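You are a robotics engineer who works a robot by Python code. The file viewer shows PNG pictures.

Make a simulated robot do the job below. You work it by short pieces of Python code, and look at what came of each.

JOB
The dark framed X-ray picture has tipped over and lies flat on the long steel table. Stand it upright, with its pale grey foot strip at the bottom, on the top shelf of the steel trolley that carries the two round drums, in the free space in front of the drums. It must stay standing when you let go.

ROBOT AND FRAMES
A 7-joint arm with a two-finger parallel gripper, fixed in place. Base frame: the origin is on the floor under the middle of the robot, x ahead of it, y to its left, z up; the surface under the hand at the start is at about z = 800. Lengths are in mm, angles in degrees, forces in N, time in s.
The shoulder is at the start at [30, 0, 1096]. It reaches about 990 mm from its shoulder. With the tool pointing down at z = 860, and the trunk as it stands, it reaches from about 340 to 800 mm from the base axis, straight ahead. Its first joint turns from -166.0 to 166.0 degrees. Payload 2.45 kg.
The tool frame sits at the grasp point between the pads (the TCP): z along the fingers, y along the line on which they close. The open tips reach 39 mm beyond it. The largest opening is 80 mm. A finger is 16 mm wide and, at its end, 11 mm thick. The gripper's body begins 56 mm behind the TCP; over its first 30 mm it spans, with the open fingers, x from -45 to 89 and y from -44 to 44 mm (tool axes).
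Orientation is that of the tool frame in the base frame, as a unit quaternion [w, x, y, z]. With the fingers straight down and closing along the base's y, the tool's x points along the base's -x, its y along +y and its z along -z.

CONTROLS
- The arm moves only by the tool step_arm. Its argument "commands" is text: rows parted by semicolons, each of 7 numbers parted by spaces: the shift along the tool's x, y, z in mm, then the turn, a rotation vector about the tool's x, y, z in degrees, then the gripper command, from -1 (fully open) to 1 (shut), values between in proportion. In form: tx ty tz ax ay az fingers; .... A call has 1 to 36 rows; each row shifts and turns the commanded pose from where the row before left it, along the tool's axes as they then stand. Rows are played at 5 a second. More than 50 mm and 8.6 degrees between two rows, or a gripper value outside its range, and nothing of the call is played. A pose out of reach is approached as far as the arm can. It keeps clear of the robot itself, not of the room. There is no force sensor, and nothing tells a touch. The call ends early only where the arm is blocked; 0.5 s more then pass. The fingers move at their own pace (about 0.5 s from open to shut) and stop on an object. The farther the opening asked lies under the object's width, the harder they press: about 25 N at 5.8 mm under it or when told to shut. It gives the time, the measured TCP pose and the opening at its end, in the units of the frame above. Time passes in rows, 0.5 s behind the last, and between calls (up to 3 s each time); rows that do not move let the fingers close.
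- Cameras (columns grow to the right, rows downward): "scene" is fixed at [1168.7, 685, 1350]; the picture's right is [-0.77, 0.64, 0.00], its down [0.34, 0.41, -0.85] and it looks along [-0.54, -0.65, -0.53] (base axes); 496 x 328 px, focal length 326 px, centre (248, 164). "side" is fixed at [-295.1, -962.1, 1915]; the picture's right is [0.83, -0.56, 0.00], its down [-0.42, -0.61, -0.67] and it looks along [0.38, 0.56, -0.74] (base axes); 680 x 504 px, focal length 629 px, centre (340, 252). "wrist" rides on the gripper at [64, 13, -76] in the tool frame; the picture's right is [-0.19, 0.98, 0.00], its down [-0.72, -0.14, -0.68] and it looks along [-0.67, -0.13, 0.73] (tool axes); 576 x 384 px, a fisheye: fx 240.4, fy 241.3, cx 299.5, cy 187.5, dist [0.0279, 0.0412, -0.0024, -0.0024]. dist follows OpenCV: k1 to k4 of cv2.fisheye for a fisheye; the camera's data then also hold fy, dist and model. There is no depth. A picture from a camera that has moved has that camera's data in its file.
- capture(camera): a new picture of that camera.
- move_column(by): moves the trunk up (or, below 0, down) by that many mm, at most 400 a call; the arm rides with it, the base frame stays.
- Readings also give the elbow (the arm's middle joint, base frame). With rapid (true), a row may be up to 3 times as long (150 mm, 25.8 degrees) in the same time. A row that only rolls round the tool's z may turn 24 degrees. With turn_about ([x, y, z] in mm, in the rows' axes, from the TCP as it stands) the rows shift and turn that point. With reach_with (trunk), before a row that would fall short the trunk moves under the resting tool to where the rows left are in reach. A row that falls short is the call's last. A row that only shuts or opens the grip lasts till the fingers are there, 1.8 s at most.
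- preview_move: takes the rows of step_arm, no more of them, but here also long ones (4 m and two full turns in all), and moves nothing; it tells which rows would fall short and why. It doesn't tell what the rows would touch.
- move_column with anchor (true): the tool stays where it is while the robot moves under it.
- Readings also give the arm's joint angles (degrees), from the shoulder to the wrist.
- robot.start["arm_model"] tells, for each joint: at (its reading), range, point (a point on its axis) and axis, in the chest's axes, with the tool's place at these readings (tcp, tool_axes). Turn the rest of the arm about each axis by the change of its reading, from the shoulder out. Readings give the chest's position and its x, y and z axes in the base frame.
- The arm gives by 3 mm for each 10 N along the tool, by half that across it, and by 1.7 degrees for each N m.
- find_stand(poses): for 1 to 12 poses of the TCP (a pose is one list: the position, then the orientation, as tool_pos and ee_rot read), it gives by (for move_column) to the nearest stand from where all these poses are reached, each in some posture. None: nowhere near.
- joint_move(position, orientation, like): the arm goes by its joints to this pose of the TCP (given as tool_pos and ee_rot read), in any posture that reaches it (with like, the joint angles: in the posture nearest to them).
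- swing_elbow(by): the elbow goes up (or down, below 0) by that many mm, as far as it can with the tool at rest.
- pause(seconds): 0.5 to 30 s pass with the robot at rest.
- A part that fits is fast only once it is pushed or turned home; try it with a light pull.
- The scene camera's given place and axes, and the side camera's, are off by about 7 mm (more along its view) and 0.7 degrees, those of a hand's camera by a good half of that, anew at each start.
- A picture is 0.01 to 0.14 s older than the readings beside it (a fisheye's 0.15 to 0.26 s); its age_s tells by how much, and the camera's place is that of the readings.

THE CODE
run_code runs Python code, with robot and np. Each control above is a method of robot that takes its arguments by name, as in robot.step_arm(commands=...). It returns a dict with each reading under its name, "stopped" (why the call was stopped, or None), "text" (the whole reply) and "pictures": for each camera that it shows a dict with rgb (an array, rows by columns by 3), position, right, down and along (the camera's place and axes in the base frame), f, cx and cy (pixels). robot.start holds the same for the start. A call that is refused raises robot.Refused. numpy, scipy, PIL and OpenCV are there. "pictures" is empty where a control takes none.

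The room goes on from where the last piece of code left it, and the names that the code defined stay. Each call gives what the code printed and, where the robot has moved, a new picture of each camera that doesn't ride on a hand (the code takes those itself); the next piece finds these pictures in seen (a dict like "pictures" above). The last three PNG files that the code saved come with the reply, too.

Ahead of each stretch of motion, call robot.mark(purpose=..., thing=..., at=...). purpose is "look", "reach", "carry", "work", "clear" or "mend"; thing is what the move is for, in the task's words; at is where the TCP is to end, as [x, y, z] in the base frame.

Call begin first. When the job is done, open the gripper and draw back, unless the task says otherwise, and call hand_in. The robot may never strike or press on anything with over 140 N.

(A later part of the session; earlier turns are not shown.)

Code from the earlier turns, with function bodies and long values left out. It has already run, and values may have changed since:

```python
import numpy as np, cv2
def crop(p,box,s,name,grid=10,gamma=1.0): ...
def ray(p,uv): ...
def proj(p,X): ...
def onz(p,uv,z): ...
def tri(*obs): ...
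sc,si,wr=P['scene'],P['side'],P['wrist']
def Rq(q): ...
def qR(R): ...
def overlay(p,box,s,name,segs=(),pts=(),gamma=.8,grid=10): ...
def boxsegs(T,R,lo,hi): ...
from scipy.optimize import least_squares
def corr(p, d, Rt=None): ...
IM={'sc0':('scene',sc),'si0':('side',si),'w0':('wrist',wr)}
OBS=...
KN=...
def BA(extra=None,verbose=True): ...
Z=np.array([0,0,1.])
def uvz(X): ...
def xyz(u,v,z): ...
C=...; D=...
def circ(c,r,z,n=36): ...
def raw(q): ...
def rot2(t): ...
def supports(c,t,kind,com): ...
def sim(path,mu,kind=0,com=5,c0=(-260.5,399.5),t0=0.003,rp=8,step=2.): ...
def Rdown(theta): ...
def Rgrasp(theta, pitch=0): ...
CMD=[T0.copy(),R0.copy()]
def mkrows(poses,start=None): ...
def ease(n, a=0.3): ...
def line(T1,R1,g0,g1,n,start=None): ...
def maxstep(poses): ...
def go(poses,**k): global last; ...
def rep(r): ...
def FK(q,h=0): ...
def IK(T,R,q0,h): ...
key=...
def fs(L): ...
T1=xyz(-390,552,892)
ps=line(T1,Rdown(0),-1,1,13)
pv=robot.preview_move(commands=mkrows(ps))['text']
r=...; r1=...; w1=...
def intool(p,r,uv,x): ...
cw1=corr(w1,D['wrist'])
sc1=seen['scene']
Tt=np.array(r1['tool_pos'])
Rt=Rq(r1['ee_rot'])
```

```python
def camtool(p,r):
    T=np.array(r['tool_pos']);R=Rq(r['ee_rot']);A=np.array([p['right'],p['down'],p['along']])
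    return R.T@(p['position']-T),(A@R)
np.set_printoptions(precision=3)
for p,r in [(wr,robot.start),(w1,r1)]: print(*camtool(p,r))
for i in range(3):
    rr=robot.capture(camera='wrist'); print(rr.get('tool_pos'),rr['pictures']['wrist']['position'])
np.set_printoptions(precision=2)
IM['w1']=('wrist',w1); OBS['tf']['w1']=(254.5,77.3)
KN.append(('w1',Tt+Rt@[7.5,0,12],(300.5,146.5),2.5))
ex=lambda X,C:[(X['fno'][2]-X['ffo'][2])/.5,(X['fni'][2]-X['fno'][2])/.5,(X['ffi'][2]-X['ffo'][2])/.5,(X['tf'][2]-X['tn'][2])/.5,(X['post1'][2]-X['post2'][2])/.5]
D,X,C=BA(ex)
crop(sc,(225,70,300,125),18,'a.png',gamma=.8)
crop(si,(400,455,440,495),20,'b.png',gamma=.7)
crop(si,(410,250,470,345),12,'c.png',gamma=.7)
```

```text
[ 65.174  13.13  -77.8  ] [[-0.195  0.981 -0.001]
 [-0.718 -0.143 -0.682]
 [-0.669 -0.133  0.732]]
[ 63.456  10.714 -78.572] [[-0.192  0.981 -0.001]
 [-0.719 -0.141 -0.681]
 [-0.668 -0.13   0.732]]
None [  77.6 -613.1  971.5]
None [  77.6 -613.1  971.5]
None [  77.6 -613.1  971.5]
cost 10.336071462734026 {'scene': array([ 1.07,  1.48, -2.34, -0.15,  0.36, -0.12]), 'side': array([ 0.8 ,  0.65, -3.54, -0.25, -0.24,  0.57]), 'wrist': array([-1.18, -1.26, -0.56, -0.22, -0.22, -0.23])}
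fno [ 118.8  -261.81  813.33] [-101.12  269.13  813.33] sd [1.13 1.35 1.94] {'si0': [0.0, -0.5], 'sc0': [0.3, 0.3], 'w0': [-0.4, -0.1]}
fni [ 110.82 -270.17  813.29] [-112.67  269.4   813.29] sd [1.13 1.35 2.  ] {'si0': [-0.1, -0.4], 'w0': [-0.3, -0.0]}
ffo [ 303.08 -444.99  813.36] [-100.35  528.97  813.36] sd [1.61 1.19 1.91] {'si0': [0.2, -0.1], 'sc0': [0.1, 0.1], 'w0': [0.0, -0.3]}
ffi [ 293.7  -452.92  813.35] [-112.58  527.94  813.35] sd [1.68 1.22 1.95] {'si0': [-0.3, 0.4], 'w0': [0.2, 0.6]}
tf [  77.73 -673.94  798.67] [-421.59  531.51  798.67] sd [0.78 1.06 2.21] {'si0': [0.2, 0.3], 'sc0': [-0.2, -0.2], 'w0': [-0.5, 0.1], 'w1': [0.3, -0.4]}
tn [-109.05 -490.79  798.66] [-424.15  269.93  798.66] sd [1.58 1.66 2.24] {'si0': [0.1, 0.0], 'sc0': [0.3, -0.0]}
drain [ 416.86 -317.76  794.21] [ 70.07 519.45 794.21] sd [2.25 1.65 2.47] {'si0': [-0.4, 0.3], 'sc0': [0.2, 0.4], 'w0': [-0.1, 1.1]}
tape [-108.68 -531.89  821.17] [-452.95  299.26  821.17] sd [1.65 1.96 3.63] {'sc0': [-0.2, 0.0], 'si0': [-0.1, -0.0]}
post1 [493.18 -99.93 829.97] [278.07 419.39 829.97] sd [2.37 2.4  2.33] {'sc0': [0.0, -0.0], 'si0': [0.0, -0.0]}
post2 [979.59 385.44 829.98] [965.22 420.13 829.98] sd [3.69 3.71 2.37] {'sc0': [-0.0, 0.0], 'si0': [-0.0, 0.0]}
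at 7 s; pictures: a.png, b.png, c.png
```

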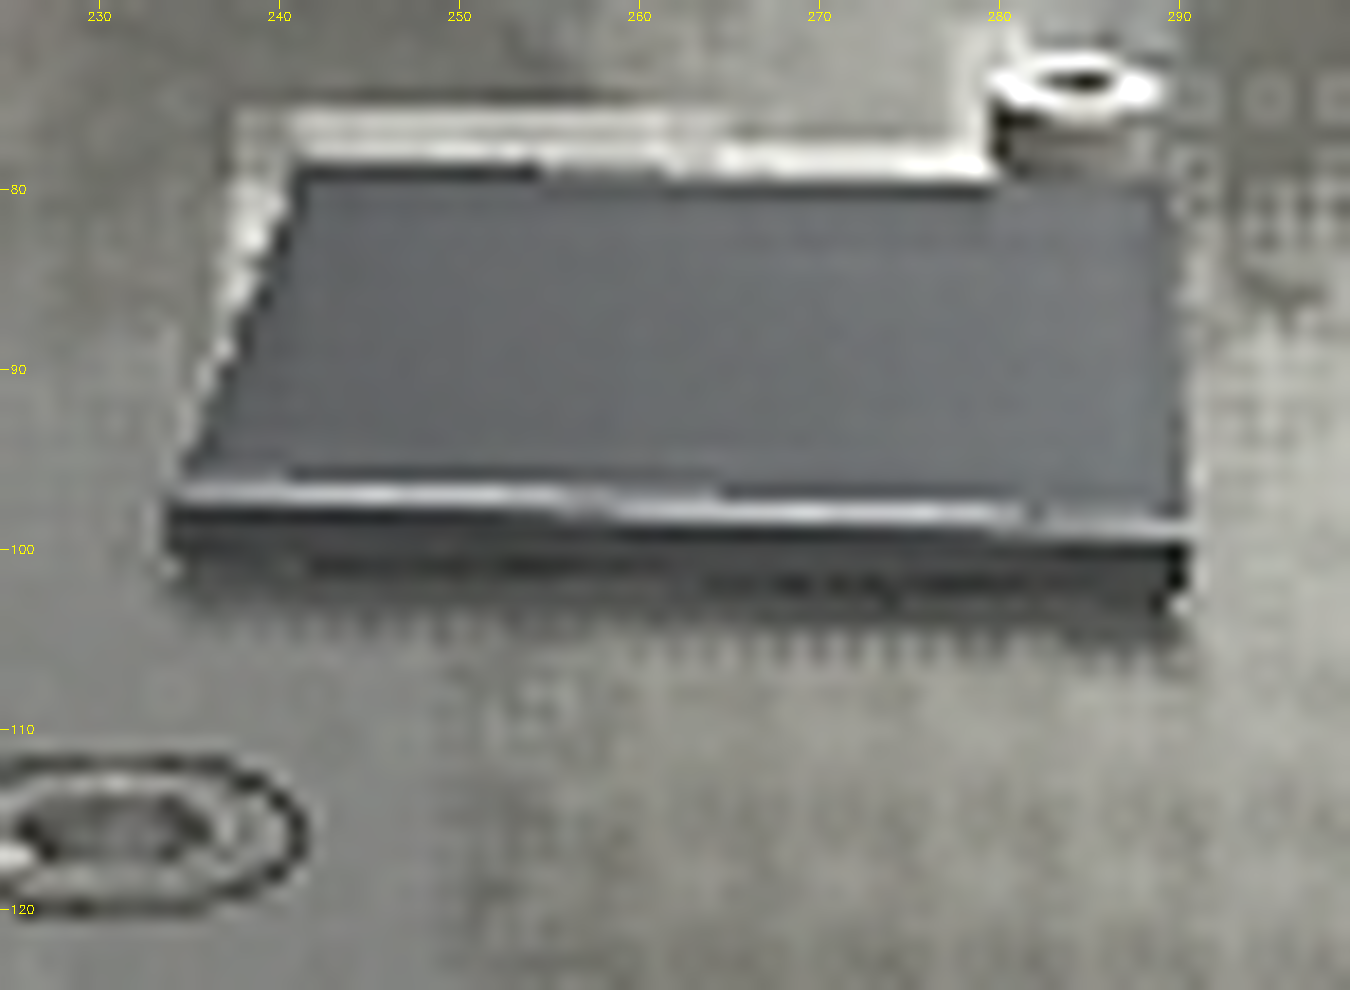

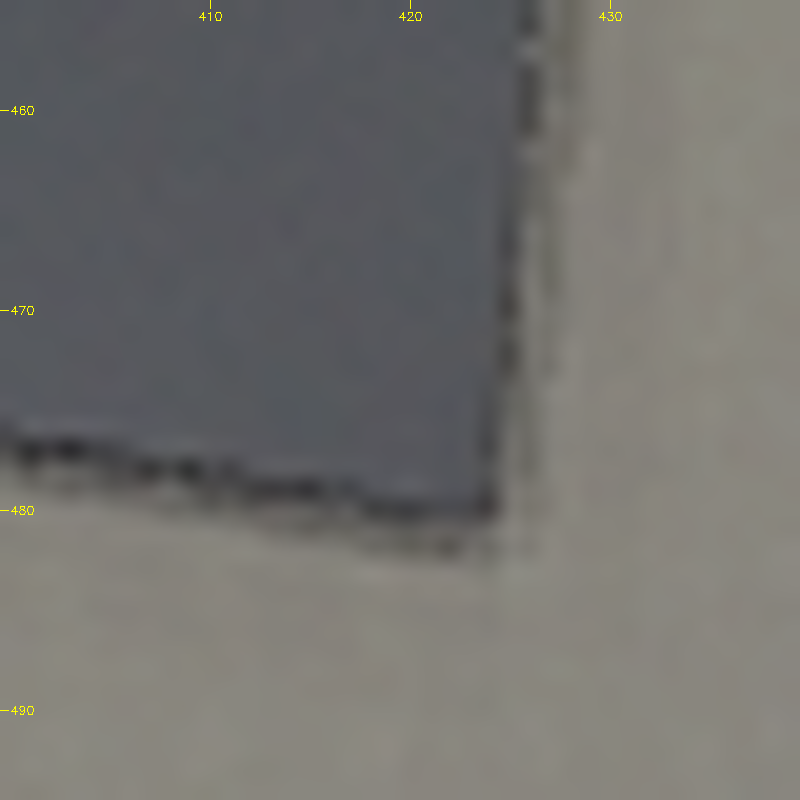

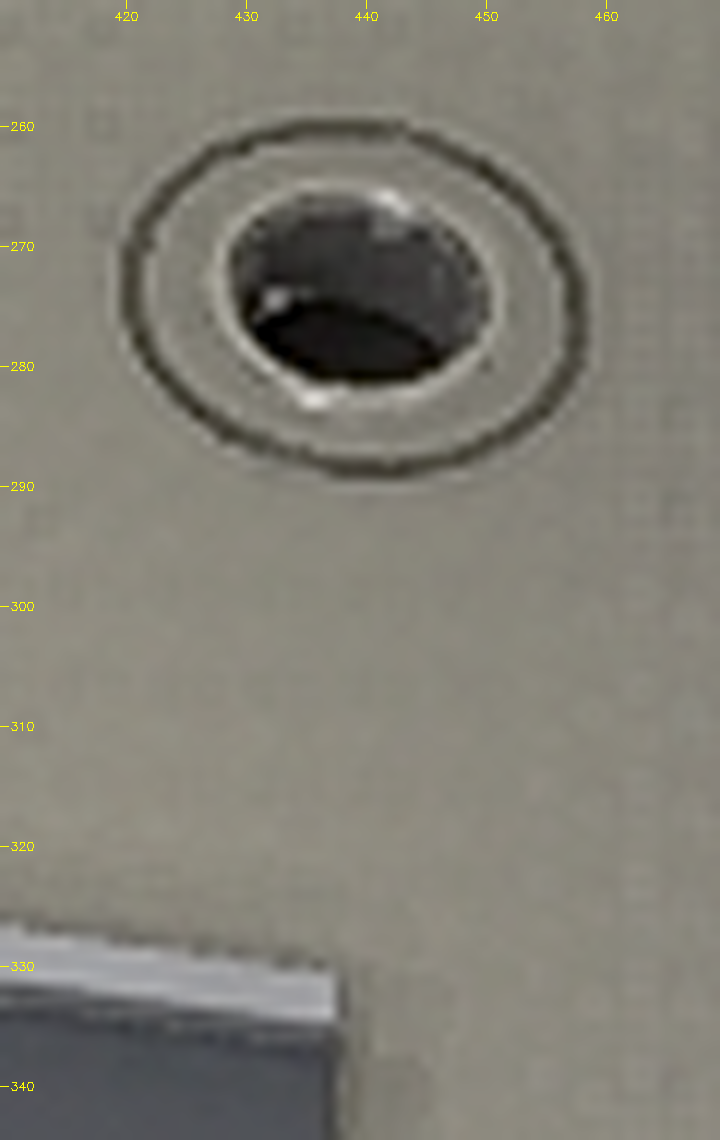

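```python
T2=xyz(-391,549,812)
robot.mark(purpose='reach',thing='X-ray picture',at=T2.round(0).tolist())
r2=go(line(T2,Rdown(0),1,1,6))
w2=robot.capture(camera='wrist')['pictures']['wrist']
print(*camtool(w2,r2))
crop(w2,(180,60,420,240),6,'a.png',gamma=.8)
```

```text
t: 8.2
tool_pos: [111.5, -664.2, 814.9]
ee_rot: [0.001, 0.385, 0.923, 0.002]
grip_width: 0.0
joint angles: [80.6, 85.5, -5.0, 56.4, 8.3, 38.6, -42.4]
elbow: [92.8, -402.6, 1287.4]
joints allow a turn about the tool's z of: [240.0, -160.0]
trunk travel left (down, up): [-325.0, 215.0]
chest position: [-0.7, -0.1, 1294.2]
chest axes: [[1.0, 0.0001, -0.0002], [-0.0001, 1.0, 0.0001], [0.0002, -0.0001, 1.0]]
stopped None uvz [-390.82  548.5   814.9 ] err uvz [ 0.18 -0.5   2.9 ] rot err [-0.26 -0.02  0.28]
[ 63.46  11.69 -76.07] [[-0.19  0.98  0.  ]
 [-0.72 -0.14 -0.68]
 [-0.67 -0.13  0.73]]
at 8 s; pictures: scene, side, a.png
```

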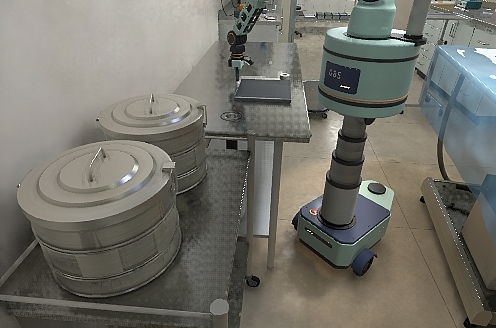

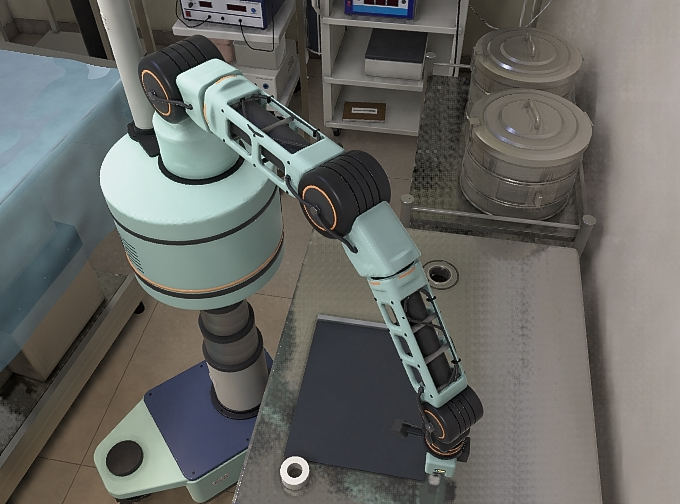

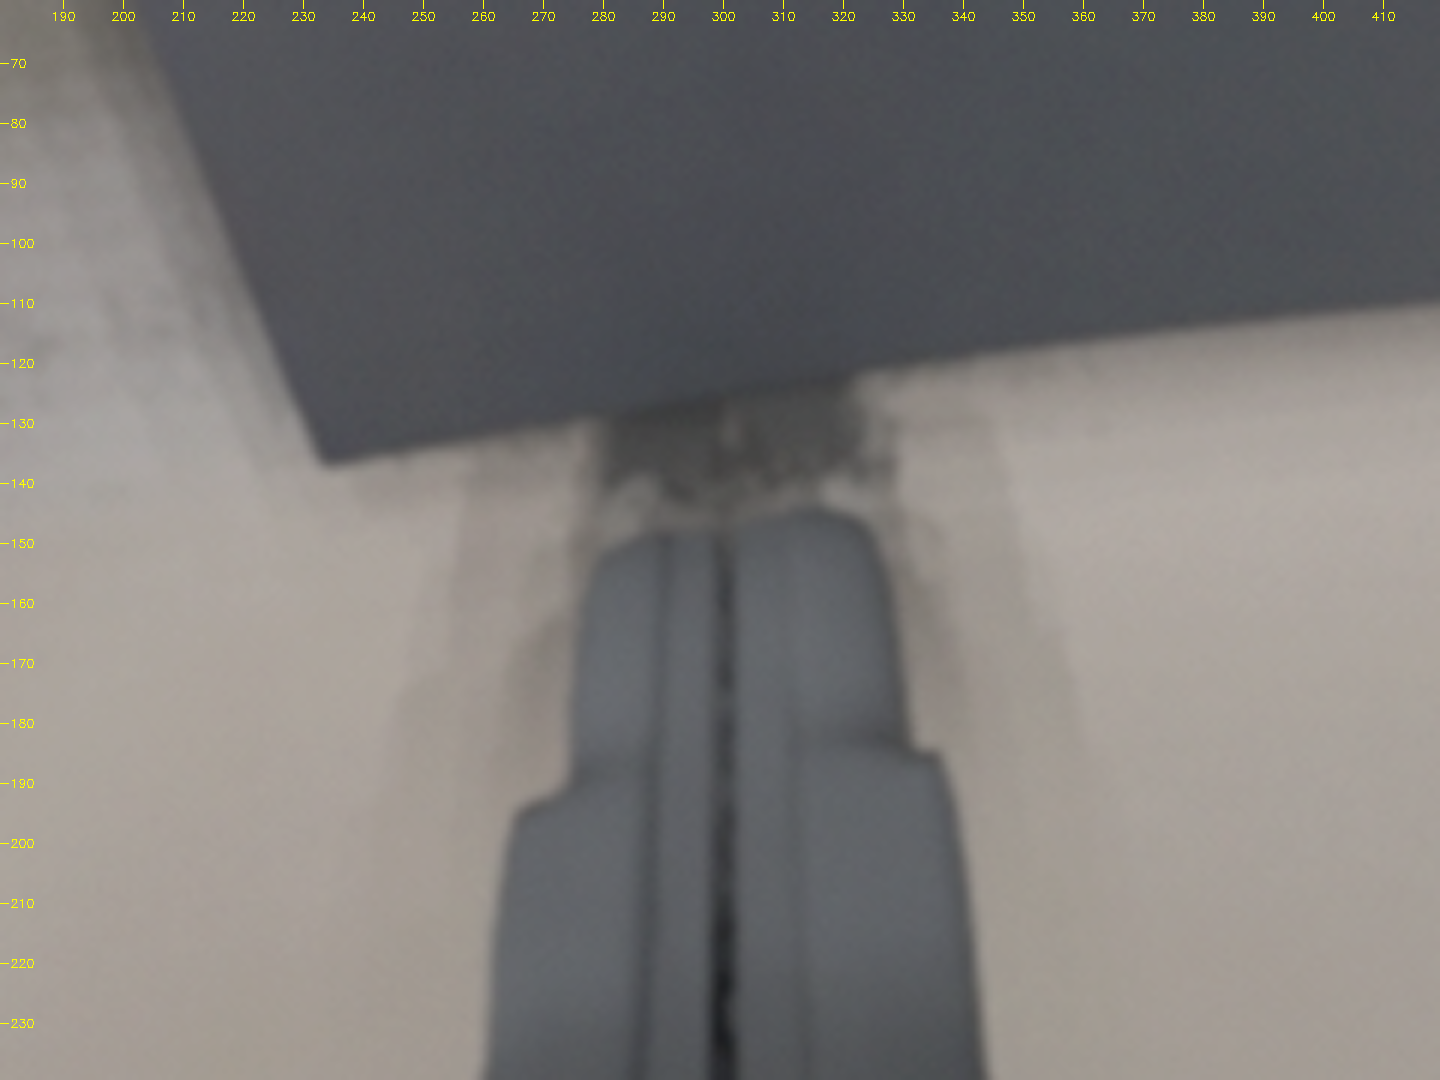

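```python
cw1=corr(w1,D['wrist']);cw2=corr(w2,D['wrist'])
print(uvz(w1['position']),uvz(w2['position']))
a,e=tri((cw1,(254.5,77.3)),(cw2,(232.7,137.3)));print(a,uvz(a),e)
for z in (790,795,800,805,810,815):
    print(z,uvz(onz(cw1,(254.5,77.3),z))[:2],uvz(onz(cw2,(232.7,137.3),z))[:2],uvz(onz(C['w0'],(84,70),z))[:2],uvz(onz(C['si0'],(424.5,480.3),z))[:2],uvz(onz(C['sc0'],(241,78.7),z))[:2])
crop(w2,(0,0,576,384),2.5,'a.png',grid=20,gamma=.9)
crop(seen['scene'],(215,45,275,105),16,'b.png')
crop(seen['side'],(390,420,490,504),12,'c.png')
```

```text
[-378.66  488.4   971.5 ] [-379.15  485.08  891.  ]
[  78.  -675.1  796.4] [-422.21  532.52  796.4 ] [0.3, 0.3]
790 [-423.99  533.99] [-424.83  535.97] [-427.65  537.23] [-417.46  531.62] [-445.15  533.17]
795 [-422.77  532.69] [-422.61  533.36] [-423.65  533.62] [-419.57  531.36] [-429.45  531.45]
800 [-421.54  531.39] [-420.38  530.76] [-419.65  530.02] [-421.67  531.1 ] [-413.75  529.73]
805 [-420.31  530.09] [-418.15  528.15] [-415.65  526.41] [-423.77  530.84] [-398.04  528.01]
810 [-419.09  528.79] [-415.93  525.54] [-411.65  522.8 ] [-425.88  530.58] [-382.34  526.3 ]
815 [-417.86  527.48] [-413.7   522.94] [-407.65  519.2 ] [-427.98  530.32] [-366.64  524.58]
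at 8 s; pictures: a.png, b.png, c.png
```

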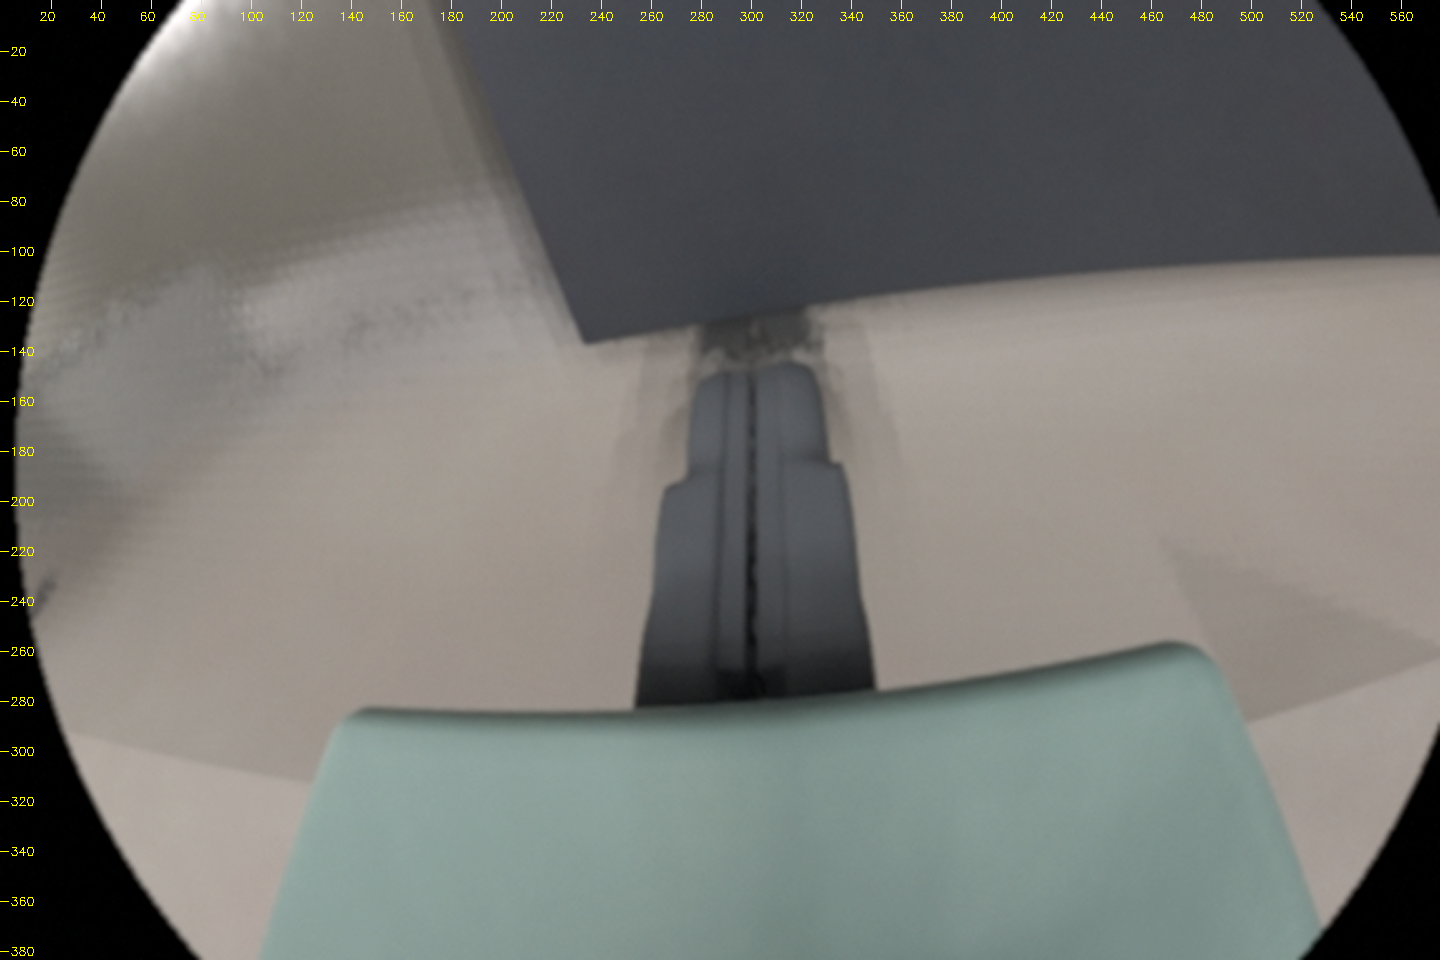

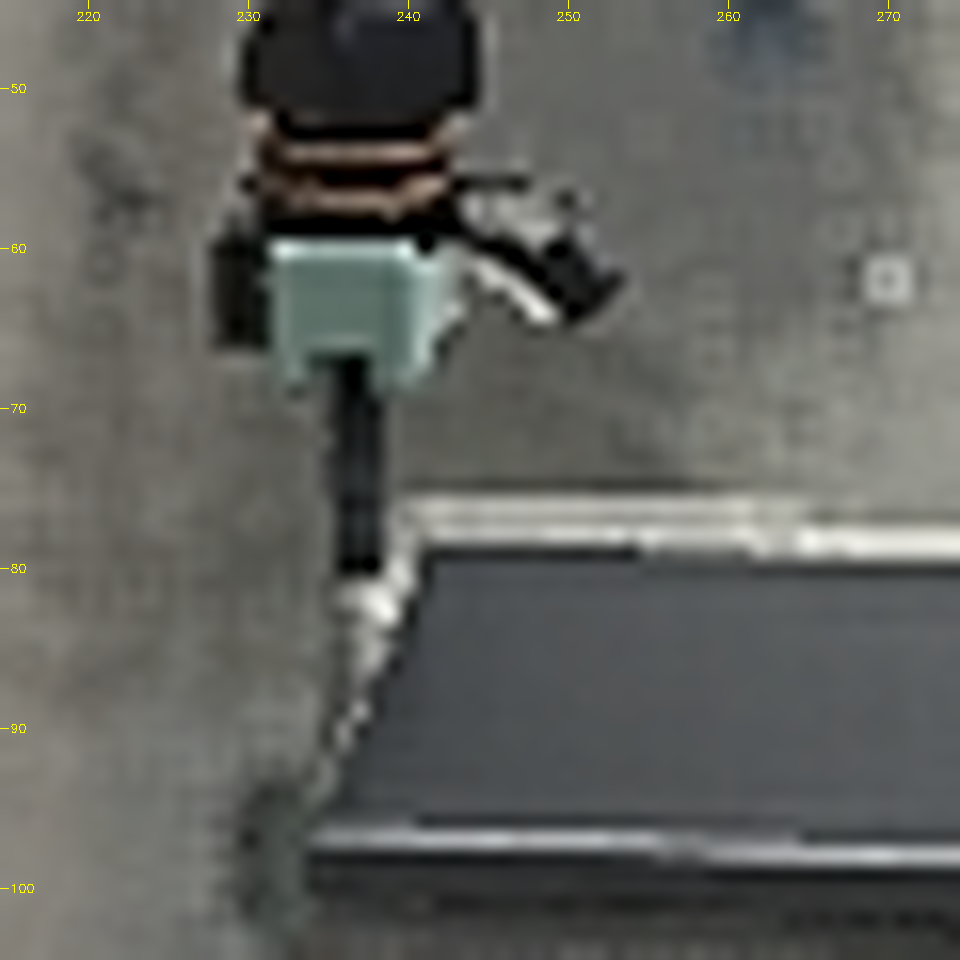

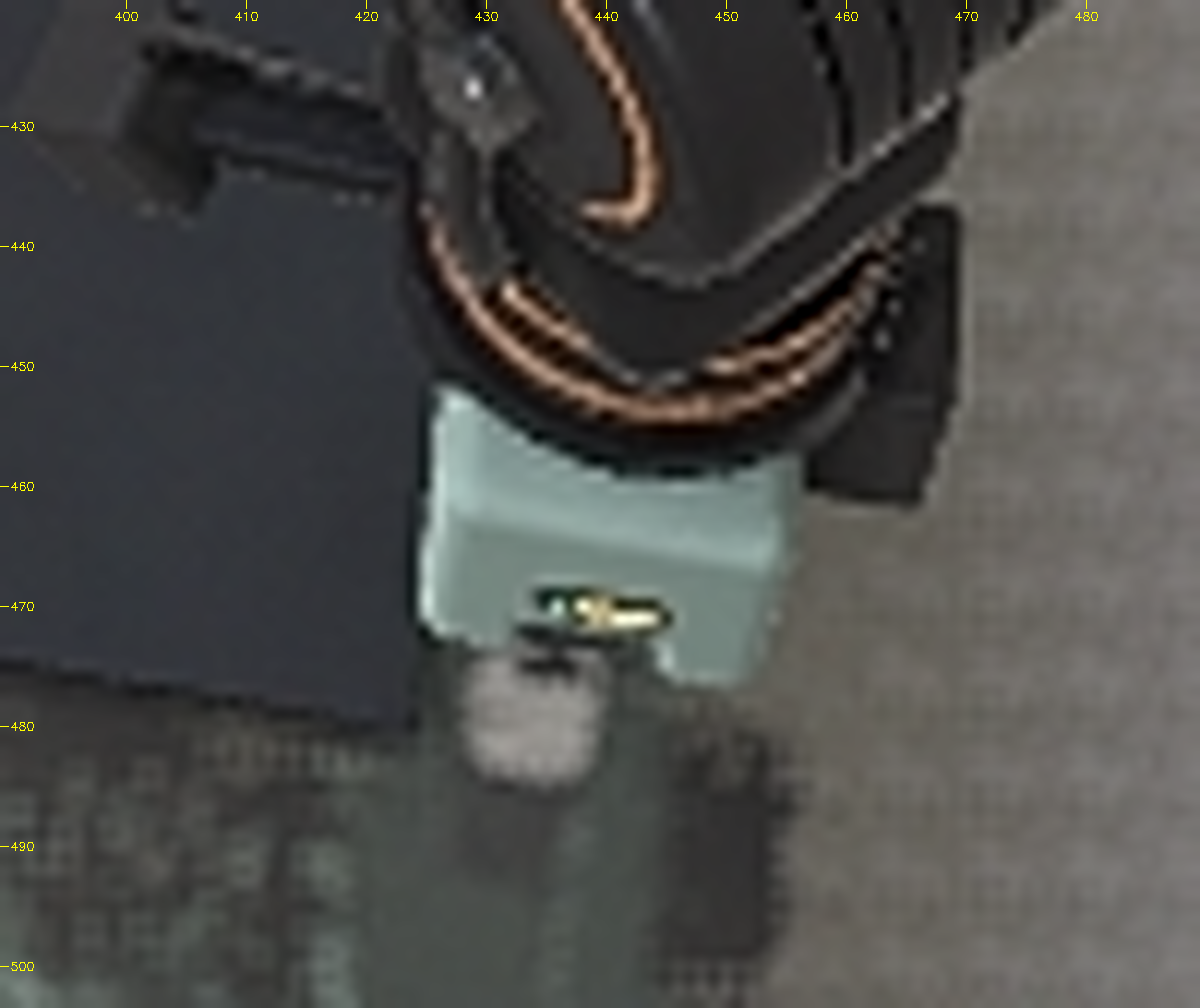

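```python
ZP=803.3
robot.mark(purpose='work',thing='X-ray picture',at=xyz(-391,440,ZP).round(0).tolist())
ps=[(xyz(-391,548.5,807),Rdown(0),1),(xyz(-391,547,ZP),Rdown(0),1),(xyz(-391,544,ZP),Rdown(0),1)]
for s in ease(10,.35):
    v=544+(440-544)*s; ps.append((xyz(-391,v,ZP),Rdown(max(0,(540-v)*.14)),1))
print(maxstep(ps))
r3=go(ps)
w3=robot.capture(camera='wrist')['pictures']['wrist']
crop(w3,(0,0,576,384),2.5,'a.png',grid=20,gamma=.9)
si3=robot.capture(camera='side')['pictures']['side']
crop(si3,(220,290,460,504),5,'b.png',gamma=.8)
```

```text
(13, np.float64(13.9), np.float64(1.9))
t: 11.4
tool_pos: [40.4, -593.6, 814.9]
ee_rot: [0.004, 0.493, 0.87, -0.003]
grip_width: 0.0
joint angles: [85.8, 77.5, -4.9, 78.9, 12.5, 23.6, -39.3]
elbow: [57.4, -402.9, 1344.6]
joints allow a turn about the tool's z of: [250.0, -180.0]
trunk travel left (down, up): [-325.0, 215.0]
chest position: [2.1, 1.1, 1294.1]
chest axes: [[1.0, 0.0001, -0.0009], [-0.0001, 1.0, -0.0005], [0.0009, 0.0005, 1.0]]
stopped None uvz [-391.17  448.31  814.9 ] err uvz [-0.17  8.31 11.6 ] rot err [ 0.07 -0.57  0.08]
at 11 s; pictures: scene, side, a.png, b.png
```

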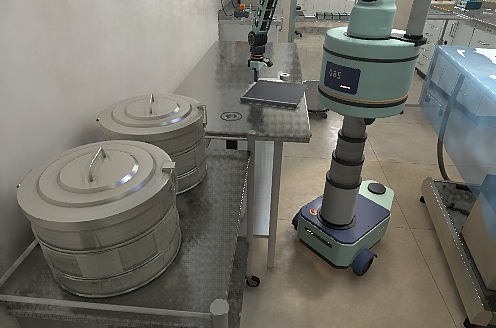

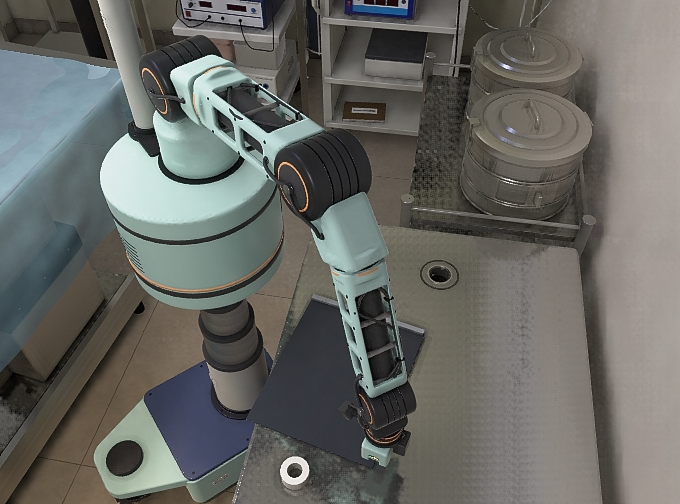

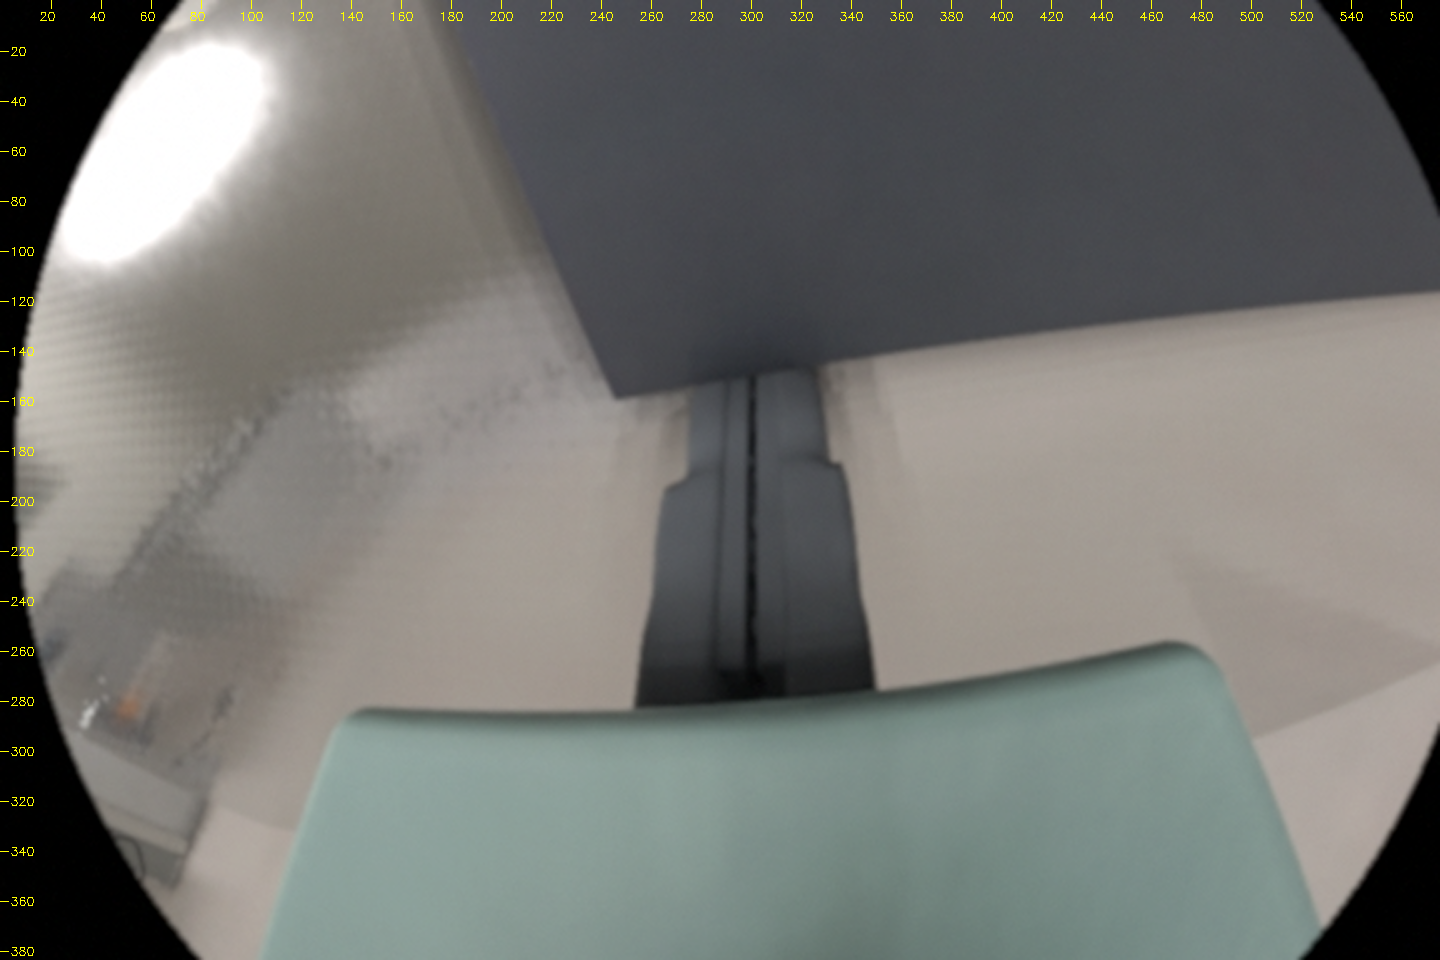

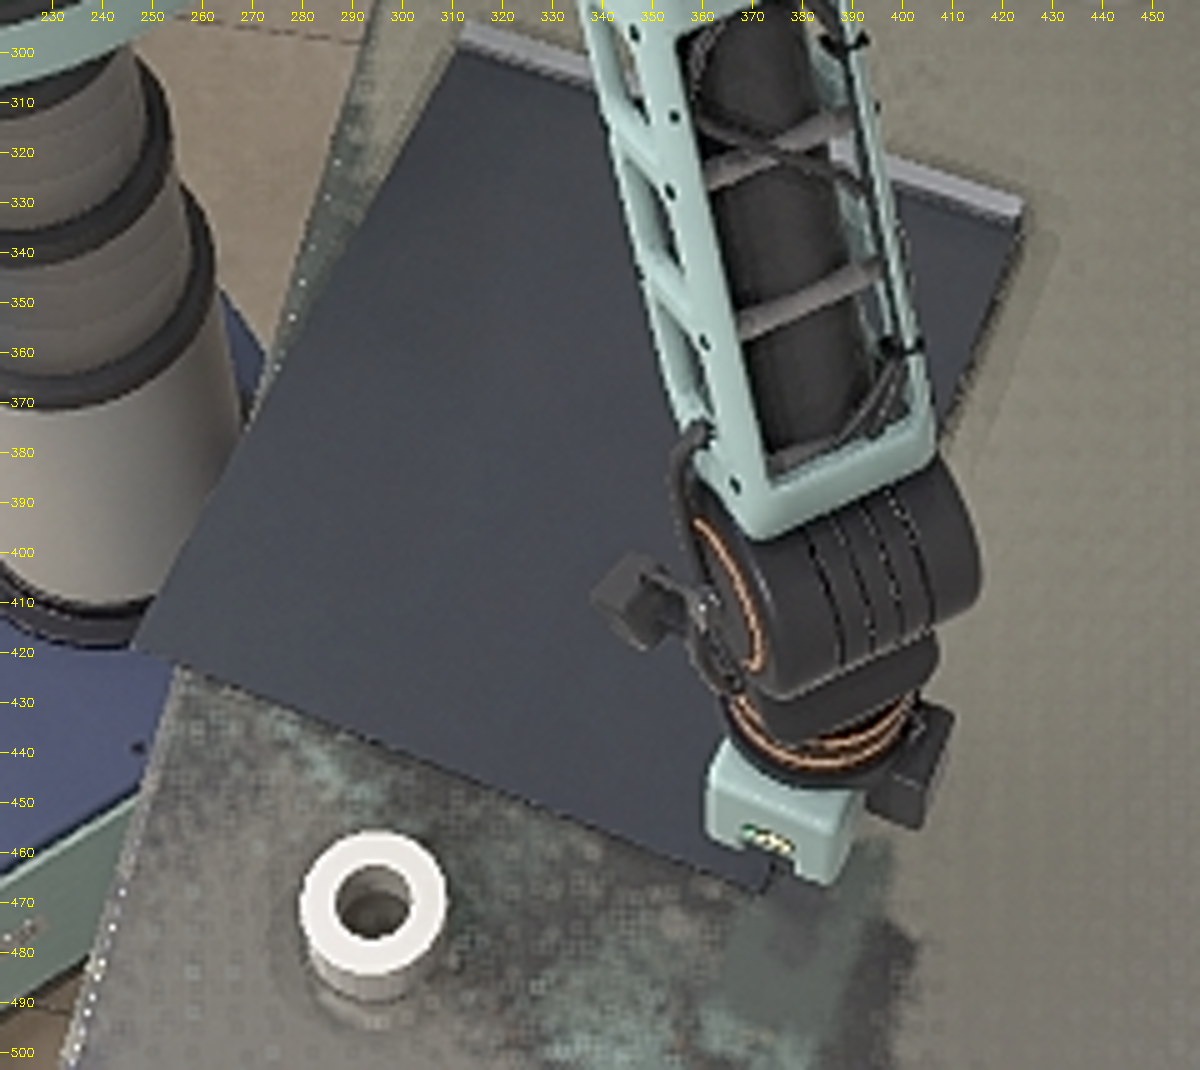

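```python
cs=C['si0']
def fpose(tn,tf,fn,ff,zt=799,zf=813.3):
    Q={k:uvz(onz(cs,uv,z))[:2] for k,uv,z in [('tn',tn,zt),('tf',tf,zt),('fn',fn,zf),('ff',ff,zf)] if uv}
    B={'tn':(-161,-130.5),'tf':(-161,130.5),'fn':(161,-130.5),'ff':(161,130.5)}
    s=least_squares(lambda x:np.ravel([x[:2]+rot2(x[2])@B[k]-Q[k] for k in Q]),[-230,330,.3])
    print(Q,'\ncentre',s.x[:2],'theta',np.degrees(s.x[2]),'res',s.fun); return s.x
x3=fpose((245.5,418.5),(372.5,468),(312.5,293.5),(424.3,329.5))
cw3=corr(w3,D['wrist'])
for z in (798,802,806,810): print(z,uvz(onz(cw3,(245.3,159.5),z)),uvz(onz(cs,(372.5,468),z)))
print(intool(cw3,r3,(301,148),8),camtool(w3,r3)[0])
for name,path in {'a':[(-391,448),(-390,360),(-386,290)],'b':[(-391,448),(-394,360),(-394,290)]}.items():
  for mu in (.3,.9):
    o=sim(np.array(path,float),mu,step=4,c0=x3[:2],t0=x3[2])
    print(name,mu,'min roll gap',o[:,5].min().round(1)); print(o[[len(o)//4,len(o)//2,3*len(o)//4,-4,-1]].round(0))
crop(w3,(230,120,350,200),10,'a.png',gamma=.7)
```

```text
{'tn': array([-361.13,  179.59]), 'tf': array([-415.23,  435.72]), 'fn': array([-49.03, 246.18]), 'ff': array([-102.96,  500.32])} 
centre [-232.09  340.45] theta 11.901132204016056 res [-1.59 -0.04 -1.31 -0.77  1.4  -0.22  1.5   1.03]
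798 [-416.47  437.65  798.  ] [-414.8   435.69  798.  ]
802 [-414.13  435.41  802.  ] [-416.51  435.82  802.  ]
806 [-411.78  433.17  806.  ] [-418.21  435.95  806.  ]
810 [-409.44  430.93  810.  ] [-419.91  436.09  810.  ]
[ 8.    1.21 13.09] [ 65.13  13.49 -76.37]
a 0.3 min roll gap 16.9
[[-391.  408. -222.  317.   18.   38. -134.]
 [-390.  368. -214.  293.   23.   30. -133.]
 [-388.  327. -206.  270.   29.   17. -133.]
 [-387.  302. -202.  257.   33.   23. -133.]
 [-386.  290. -200.  250.   35.   31. -133.]]
a 0.9 min roll gap 17.0
[[-391.  408. -222.  317.   18.   38. -134.]
 [-390.  368. -214.  293.   23.   30. -133.]
 [-388.  327. -206.  270.   29.   17. -133.]
 [-387.  302. -202.  257.   33.   23. -133.]
 [-386.  290. -200.  250.   34.   31. -133.]]
b 0.3 min roll gap 10.9
[[-392.  408. -224.  317.   18.   36. -134.]
 [-394.  368. -218.  293.   23.   27. -134.]
 [-394.  327. -212.  271.   29.   11. -133.]
 [-394.  302. -209.  257.   33.   17. -133.]
 [-394.  290. -208.  250.   35.   25. -133.]]
b 0.9 min roll gap 10.9
[[-392.  408. -224.  317.   18.   36. -134.]
 [-394.  368. -218.  293.   23.   27. -134.]
 [-394.  327. -212.  271.   29.   11. -133.]
 [-394.  302. -209.  257.   33.   17. -133.]
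 [-394.  290. -208.  250.   35.   25. -133.]]
at 11 s; pictures: a.png
```

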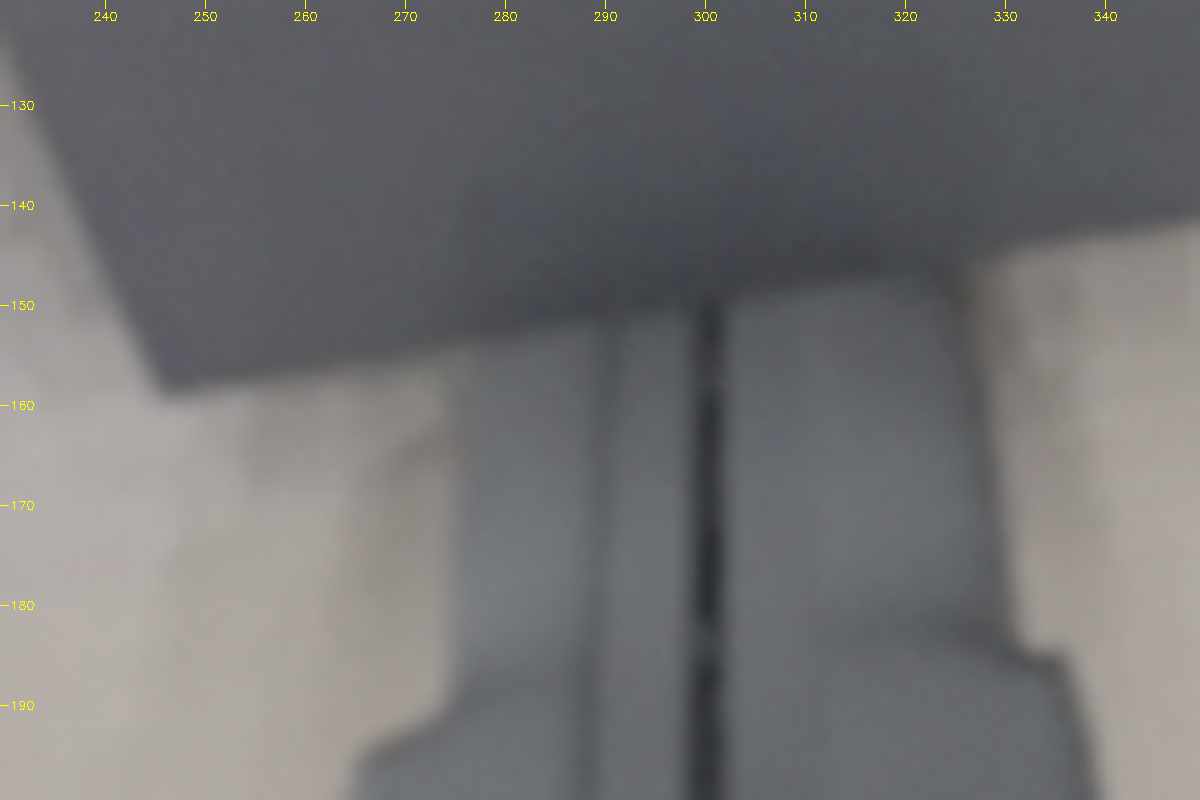

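```python
ZP=812.2
robot.mark(purpose='work',thing='X-ray picture',at=xyz(-385,288,815).round(0).tolist())
ps=[(xyz(-391,441,ZP),Rdown(13.5),1)]
for s in ease(16,.3):
    v=441+(288-441)*s; u=np.interp(v,[288,360,441],[-385,-389,-391])
    ps.append((xyz(u,v,ZP),Rdown(13.5+(35-13.5)*s),1))
print(maxstep(ps))
r4=go(ps)
w4=robot.capture(camera='wrist')['pictures']['wrist']
crop(w4,(0,0,576,384),2.5,'a.png',grid=20,gamma=.9)
si4=robot.capture(camera='side')['pictures']['side']
crop(si4,(180,250,440,504),5,'b.png',gamma=.8)
sc4=robot.capture(camera='scene')['pictures']['scene']
crop(sc4,(230,50,350,150),10,'c.png',gamma=.8)
```

```text
(17, np.float64(12.2), np.float64(1.7))
t: 15.3
tool_pos: [-67.8, -475.9, 814.3]
ee_rot: [0.002, 0.641, 0.767, -0.002]
grip_width: 0.0
joint angles: [99.8, 71.7, -2.2, 100.8, 17.3, 7.6, -37.9]
elbow: [-38.3, -390.4, 1383.9]
joints allow a turn about the tool's z of: [260.0, -210.0]
trunk travel left (down, up): [-325.0, 215.0]
chest position: [0.4, -0.5, 1295.3]
chest axes: [[1.0, 0.0001, -0.0002], [-0.0001, 1.0, 0.0002], [0.0002, -0.0002, 1.0]]
stopped None uvz [-384.45  288.57  814.3 ] err uvz [0.55 0.57 2.1 ] rot err [ 0.03 -0.32 -0.23]
at 15 s; pictures: scene, side, a.png, b.png, c.png
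```

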